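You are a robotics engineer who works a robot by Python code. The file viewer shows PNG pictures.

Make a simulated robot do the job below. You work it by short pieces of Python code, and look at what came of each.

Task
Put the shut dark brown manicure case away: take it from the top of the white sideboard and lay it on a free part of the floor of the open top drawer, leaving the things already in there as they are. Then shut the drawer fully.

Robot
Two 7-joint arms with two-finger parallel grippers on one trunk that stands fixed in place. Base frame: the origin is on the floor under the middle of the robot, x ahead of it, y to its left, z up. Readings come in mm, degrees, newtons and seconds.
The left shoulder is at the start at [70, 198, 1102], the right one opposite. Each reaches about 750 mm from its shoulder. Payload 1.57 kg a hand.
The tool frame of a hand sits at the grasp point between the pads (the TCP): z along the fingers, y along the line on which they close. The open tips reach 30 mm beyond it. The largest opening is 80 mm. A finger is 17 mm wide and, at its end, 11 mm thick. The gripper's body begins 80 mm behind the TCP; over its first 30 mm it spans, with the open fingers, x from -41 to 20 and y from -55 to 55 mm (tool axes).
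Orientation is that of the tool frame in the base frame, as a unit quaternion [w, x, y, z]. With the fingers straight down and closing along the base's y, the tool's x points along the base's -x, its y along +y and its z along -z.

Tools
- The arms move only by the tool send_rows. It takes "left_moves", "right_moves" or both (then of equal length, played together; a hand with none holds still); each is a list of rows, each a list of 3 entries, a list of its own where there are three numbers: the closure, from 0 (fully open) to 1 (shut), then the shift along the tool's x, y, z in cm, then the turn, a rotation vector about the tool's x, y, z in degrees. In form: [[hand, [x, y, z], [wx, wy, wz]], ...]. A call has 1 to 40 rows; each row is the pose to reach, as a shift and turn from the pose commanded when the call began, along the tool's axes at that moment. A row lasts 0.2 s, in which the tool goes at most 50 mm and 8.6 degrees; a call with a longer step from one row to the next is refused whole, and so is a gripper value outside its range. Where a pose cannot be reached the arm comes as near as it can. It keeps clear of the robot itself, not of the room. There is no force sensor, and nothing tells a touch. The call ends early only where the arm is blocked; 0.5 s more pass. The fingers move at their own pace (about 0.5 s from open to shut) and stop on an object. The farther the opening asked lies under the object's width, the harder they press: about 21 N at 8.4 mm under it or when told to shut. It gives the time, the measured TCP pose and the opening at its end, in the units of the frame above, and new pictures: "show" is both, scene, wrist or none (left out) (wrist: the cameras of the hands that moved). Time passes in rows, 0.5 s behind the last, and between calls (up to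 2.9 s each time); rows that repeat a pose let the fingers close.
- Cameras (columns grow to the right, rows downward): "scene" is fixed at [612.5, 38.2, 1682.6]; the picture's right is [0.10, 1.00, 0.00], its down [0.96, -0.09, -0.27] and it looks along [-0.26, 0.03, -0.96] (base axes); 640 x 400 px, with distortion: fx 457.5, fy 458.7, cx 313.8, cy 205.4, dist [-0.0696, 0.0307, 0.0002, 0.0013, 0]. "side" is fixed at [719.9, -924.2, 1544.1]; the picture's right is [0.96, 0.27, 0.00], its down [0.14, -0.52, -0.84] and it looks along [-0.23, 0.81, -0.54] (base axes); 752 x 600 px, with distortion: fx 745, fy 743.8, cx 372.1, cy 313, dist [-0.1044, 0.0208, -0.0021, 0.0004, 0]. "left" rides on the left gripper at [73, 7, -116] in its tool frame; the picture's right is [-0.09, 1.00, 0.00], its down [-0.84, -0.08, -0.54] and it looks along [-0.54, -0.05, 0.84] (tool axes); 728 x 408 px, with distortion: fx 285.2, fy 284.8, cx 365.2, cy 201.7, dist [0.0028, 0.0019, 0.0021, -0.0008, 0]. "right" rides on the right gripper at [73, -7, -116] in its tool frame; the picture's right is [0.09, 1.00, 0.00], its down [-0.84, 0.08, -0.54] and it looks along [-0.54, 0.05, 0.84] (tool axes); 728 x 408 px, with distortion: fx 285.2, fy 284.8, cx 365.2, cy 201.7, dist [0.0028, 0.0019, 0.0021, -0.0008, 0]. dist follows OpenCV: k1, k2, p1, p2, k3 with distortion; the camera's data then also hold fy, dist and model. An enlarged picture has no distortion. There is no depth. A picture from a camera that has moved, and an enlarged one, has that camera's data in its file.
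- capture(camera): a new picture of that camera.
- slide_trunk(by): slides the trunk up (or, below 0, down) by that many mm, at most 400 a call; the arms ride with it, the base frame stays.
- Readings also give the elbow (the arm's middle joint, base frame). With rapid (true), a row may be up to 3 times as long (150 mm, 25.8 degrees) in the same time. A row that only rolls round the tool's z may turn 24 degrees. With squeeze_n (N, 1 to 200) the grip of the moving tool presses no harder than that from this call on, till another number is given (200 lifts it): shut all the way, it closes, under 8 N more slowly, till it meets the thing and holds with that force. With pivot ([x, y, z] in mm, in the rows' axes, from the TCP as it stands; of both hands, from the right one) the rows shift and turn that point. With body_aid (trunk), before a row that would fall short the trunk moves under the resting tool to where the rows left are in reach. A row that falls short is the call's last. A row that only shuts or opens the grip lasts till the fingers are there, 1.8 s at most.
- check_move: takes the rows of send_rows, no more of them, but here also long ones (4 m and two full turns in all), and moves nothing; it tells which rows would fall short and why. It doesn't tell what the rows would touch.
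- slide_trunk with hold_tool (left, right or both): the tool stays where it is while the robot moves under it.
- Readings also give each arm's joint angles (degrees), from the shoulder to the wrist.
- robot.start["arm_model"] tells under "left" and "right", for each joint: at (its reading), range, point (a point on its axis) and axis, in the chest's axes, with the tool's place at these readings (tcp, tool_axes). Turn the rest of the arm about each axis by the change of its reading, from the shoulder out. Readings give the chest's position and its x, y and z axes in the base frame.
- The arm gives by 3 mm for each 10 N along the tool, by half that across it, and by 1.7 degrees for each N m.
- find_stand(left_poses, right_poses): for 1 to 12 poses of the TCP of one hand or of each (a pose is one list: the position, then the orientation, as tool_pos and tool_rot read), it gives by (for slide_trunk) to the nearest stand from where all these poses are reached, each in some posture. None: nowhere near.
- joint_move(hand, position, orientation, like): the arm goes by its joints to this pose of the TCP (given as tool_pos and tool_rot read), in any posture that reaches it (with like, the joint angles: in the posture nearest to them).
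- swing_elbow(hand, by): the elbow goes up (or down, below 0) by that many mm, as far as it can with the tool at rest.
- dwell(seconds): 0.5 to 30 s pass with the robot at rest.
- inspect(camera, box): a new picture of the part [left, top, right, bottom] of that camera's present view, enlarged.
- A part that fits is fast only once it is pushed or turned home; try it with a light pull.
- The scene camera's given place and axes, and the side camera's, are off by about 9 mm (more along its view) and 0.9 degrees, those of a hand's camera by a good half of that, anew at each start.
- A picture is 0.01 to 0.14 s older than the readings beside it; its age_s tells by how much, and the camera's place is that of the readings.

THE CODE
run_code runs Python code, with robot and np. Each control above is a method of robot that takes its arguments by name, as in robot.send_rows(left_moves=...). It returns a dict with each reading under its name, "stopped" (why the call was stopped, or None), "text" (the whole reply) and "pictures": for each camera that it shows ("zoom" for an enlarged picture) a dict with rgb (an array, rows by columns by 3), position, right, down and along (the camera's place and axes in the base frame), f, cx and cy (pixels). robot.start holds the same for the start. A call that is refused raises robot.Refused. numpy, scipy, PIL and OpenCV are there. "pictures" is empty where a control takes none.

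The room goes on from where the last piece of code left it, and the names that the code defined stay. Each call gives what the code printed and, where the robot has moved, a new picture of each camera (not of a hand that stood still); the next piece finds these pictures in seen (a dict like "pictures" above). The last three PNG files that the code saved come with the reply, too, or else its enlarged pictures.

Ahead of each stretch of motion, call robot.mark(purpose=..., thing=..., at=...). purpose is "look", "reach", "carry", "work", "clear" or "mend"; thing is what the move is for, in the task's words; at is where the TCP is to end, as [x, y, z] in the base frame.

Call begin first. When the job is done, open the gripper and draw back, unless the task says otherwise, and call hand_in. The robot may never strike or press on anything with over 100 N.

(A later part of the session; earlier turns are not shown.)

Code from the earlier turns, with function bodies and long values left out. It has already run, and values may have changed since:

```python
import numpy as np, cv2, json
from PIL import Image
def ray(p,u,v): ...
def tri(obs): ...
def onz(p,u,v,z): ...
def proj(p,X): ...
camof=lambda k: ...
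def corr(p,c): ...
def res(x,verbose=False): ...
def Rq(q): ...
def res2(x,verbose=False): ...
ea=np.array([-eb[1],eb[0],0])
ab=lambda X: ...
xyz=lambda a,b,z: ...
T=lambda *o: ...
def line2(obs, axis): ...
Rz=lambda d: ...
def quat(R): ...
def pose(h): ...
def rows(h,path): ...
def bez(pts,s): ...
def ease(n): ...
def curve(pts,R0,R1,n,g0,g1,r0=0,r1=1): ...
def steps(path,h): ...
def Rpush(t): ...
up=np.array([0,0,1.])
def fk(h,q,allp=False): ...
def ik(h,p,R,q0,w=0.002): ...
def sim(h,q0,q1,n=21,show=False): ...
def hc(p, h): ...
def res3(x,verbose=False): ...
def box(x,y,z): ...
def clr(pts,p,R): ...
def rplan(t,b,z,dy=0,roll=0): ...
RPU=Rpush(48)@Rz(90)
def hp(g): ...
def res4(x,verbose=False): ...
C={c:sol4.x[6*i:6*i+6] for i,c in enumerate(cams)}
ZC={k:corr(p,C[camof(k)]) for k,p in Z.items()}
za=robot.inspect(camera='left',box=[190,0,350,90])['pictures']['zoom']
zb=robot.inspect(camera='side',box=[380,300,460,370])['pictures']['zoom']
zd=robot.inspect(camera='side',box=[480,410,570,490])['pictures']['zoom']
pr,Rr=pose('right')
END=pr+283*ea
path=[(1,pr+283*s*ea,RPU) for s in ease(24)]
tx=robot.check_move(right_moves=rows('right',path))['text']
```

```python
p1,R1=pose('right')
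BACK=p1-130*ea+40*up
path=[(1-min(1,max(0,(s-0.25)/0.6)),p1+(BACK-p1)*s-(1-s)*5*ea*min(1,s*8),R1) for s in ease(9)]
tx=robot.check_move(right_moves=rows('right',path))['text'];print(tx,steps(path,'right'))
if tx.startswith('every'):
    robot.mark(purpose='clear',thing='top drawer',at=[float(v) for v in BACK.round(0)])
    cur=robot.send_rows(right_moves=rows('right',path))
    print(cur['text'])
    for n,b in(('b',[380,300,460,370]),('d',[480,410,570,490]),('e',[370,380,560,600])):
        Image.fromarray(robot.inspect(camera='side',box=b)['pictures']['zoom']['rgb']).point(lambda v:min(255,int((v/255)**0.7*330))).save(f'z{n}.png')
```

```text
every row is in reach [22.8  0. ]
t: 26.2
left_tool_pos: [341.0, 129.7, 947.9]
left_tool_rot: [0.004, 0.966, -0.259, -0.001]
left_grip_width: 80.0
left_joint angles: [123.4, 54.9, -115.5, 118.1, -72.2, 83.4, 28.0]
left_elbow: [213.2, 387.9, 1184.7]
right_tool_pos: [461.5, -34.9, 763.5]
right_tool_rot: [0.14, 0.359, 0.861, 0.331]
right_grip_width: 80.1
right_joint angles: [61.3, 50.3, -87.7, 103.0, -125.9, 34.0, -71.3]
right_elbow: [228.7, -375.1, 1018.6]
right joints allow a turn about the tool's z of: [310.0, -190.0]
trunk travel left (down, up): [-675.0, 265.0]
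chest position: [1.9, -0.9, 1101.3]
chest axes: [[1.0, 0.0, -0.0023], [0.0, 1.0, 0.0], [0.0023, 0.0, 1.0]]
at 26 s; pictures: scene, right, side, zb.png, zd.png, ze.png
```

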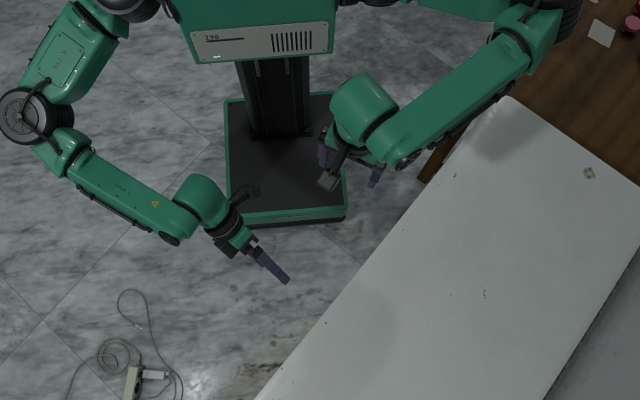

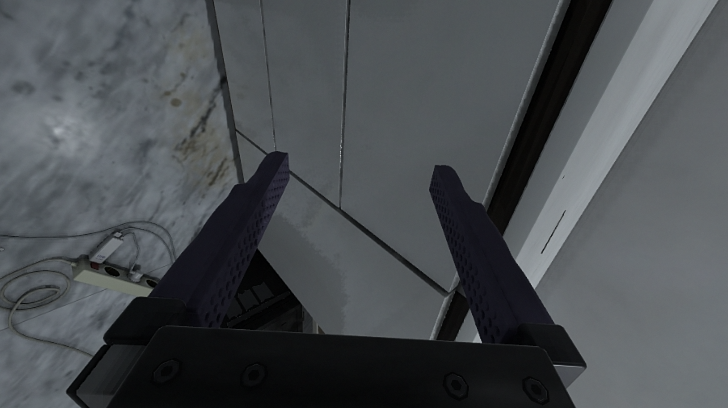

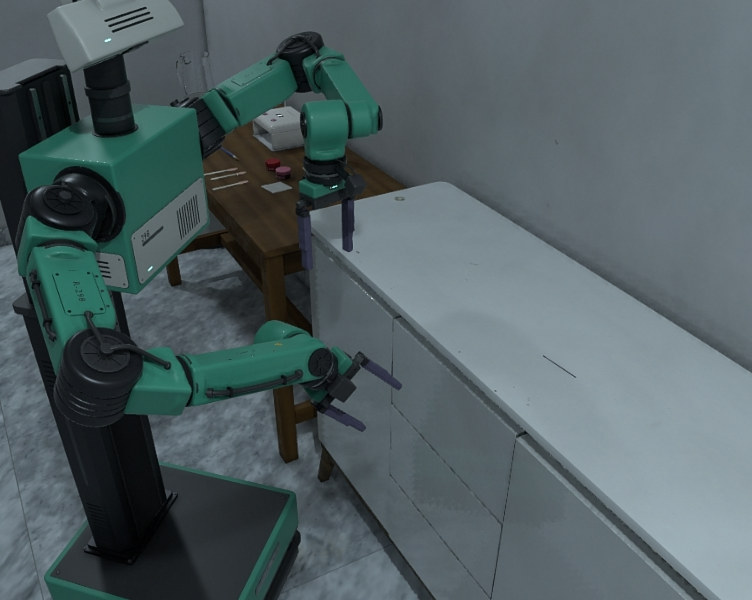

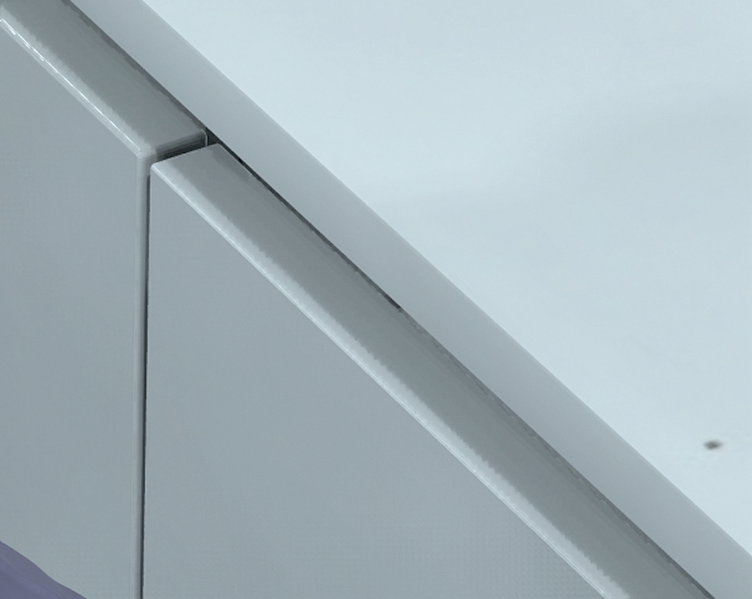

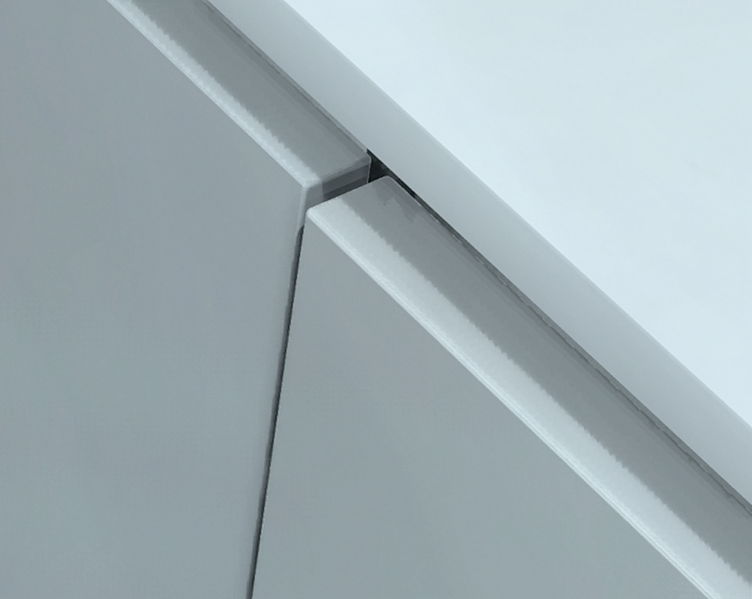

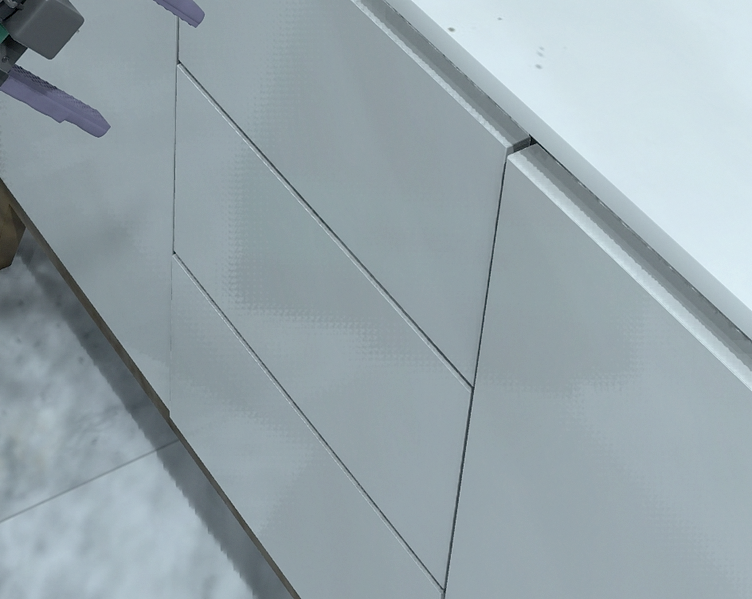

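Request:
hand_in()

```text
Handed in.
```

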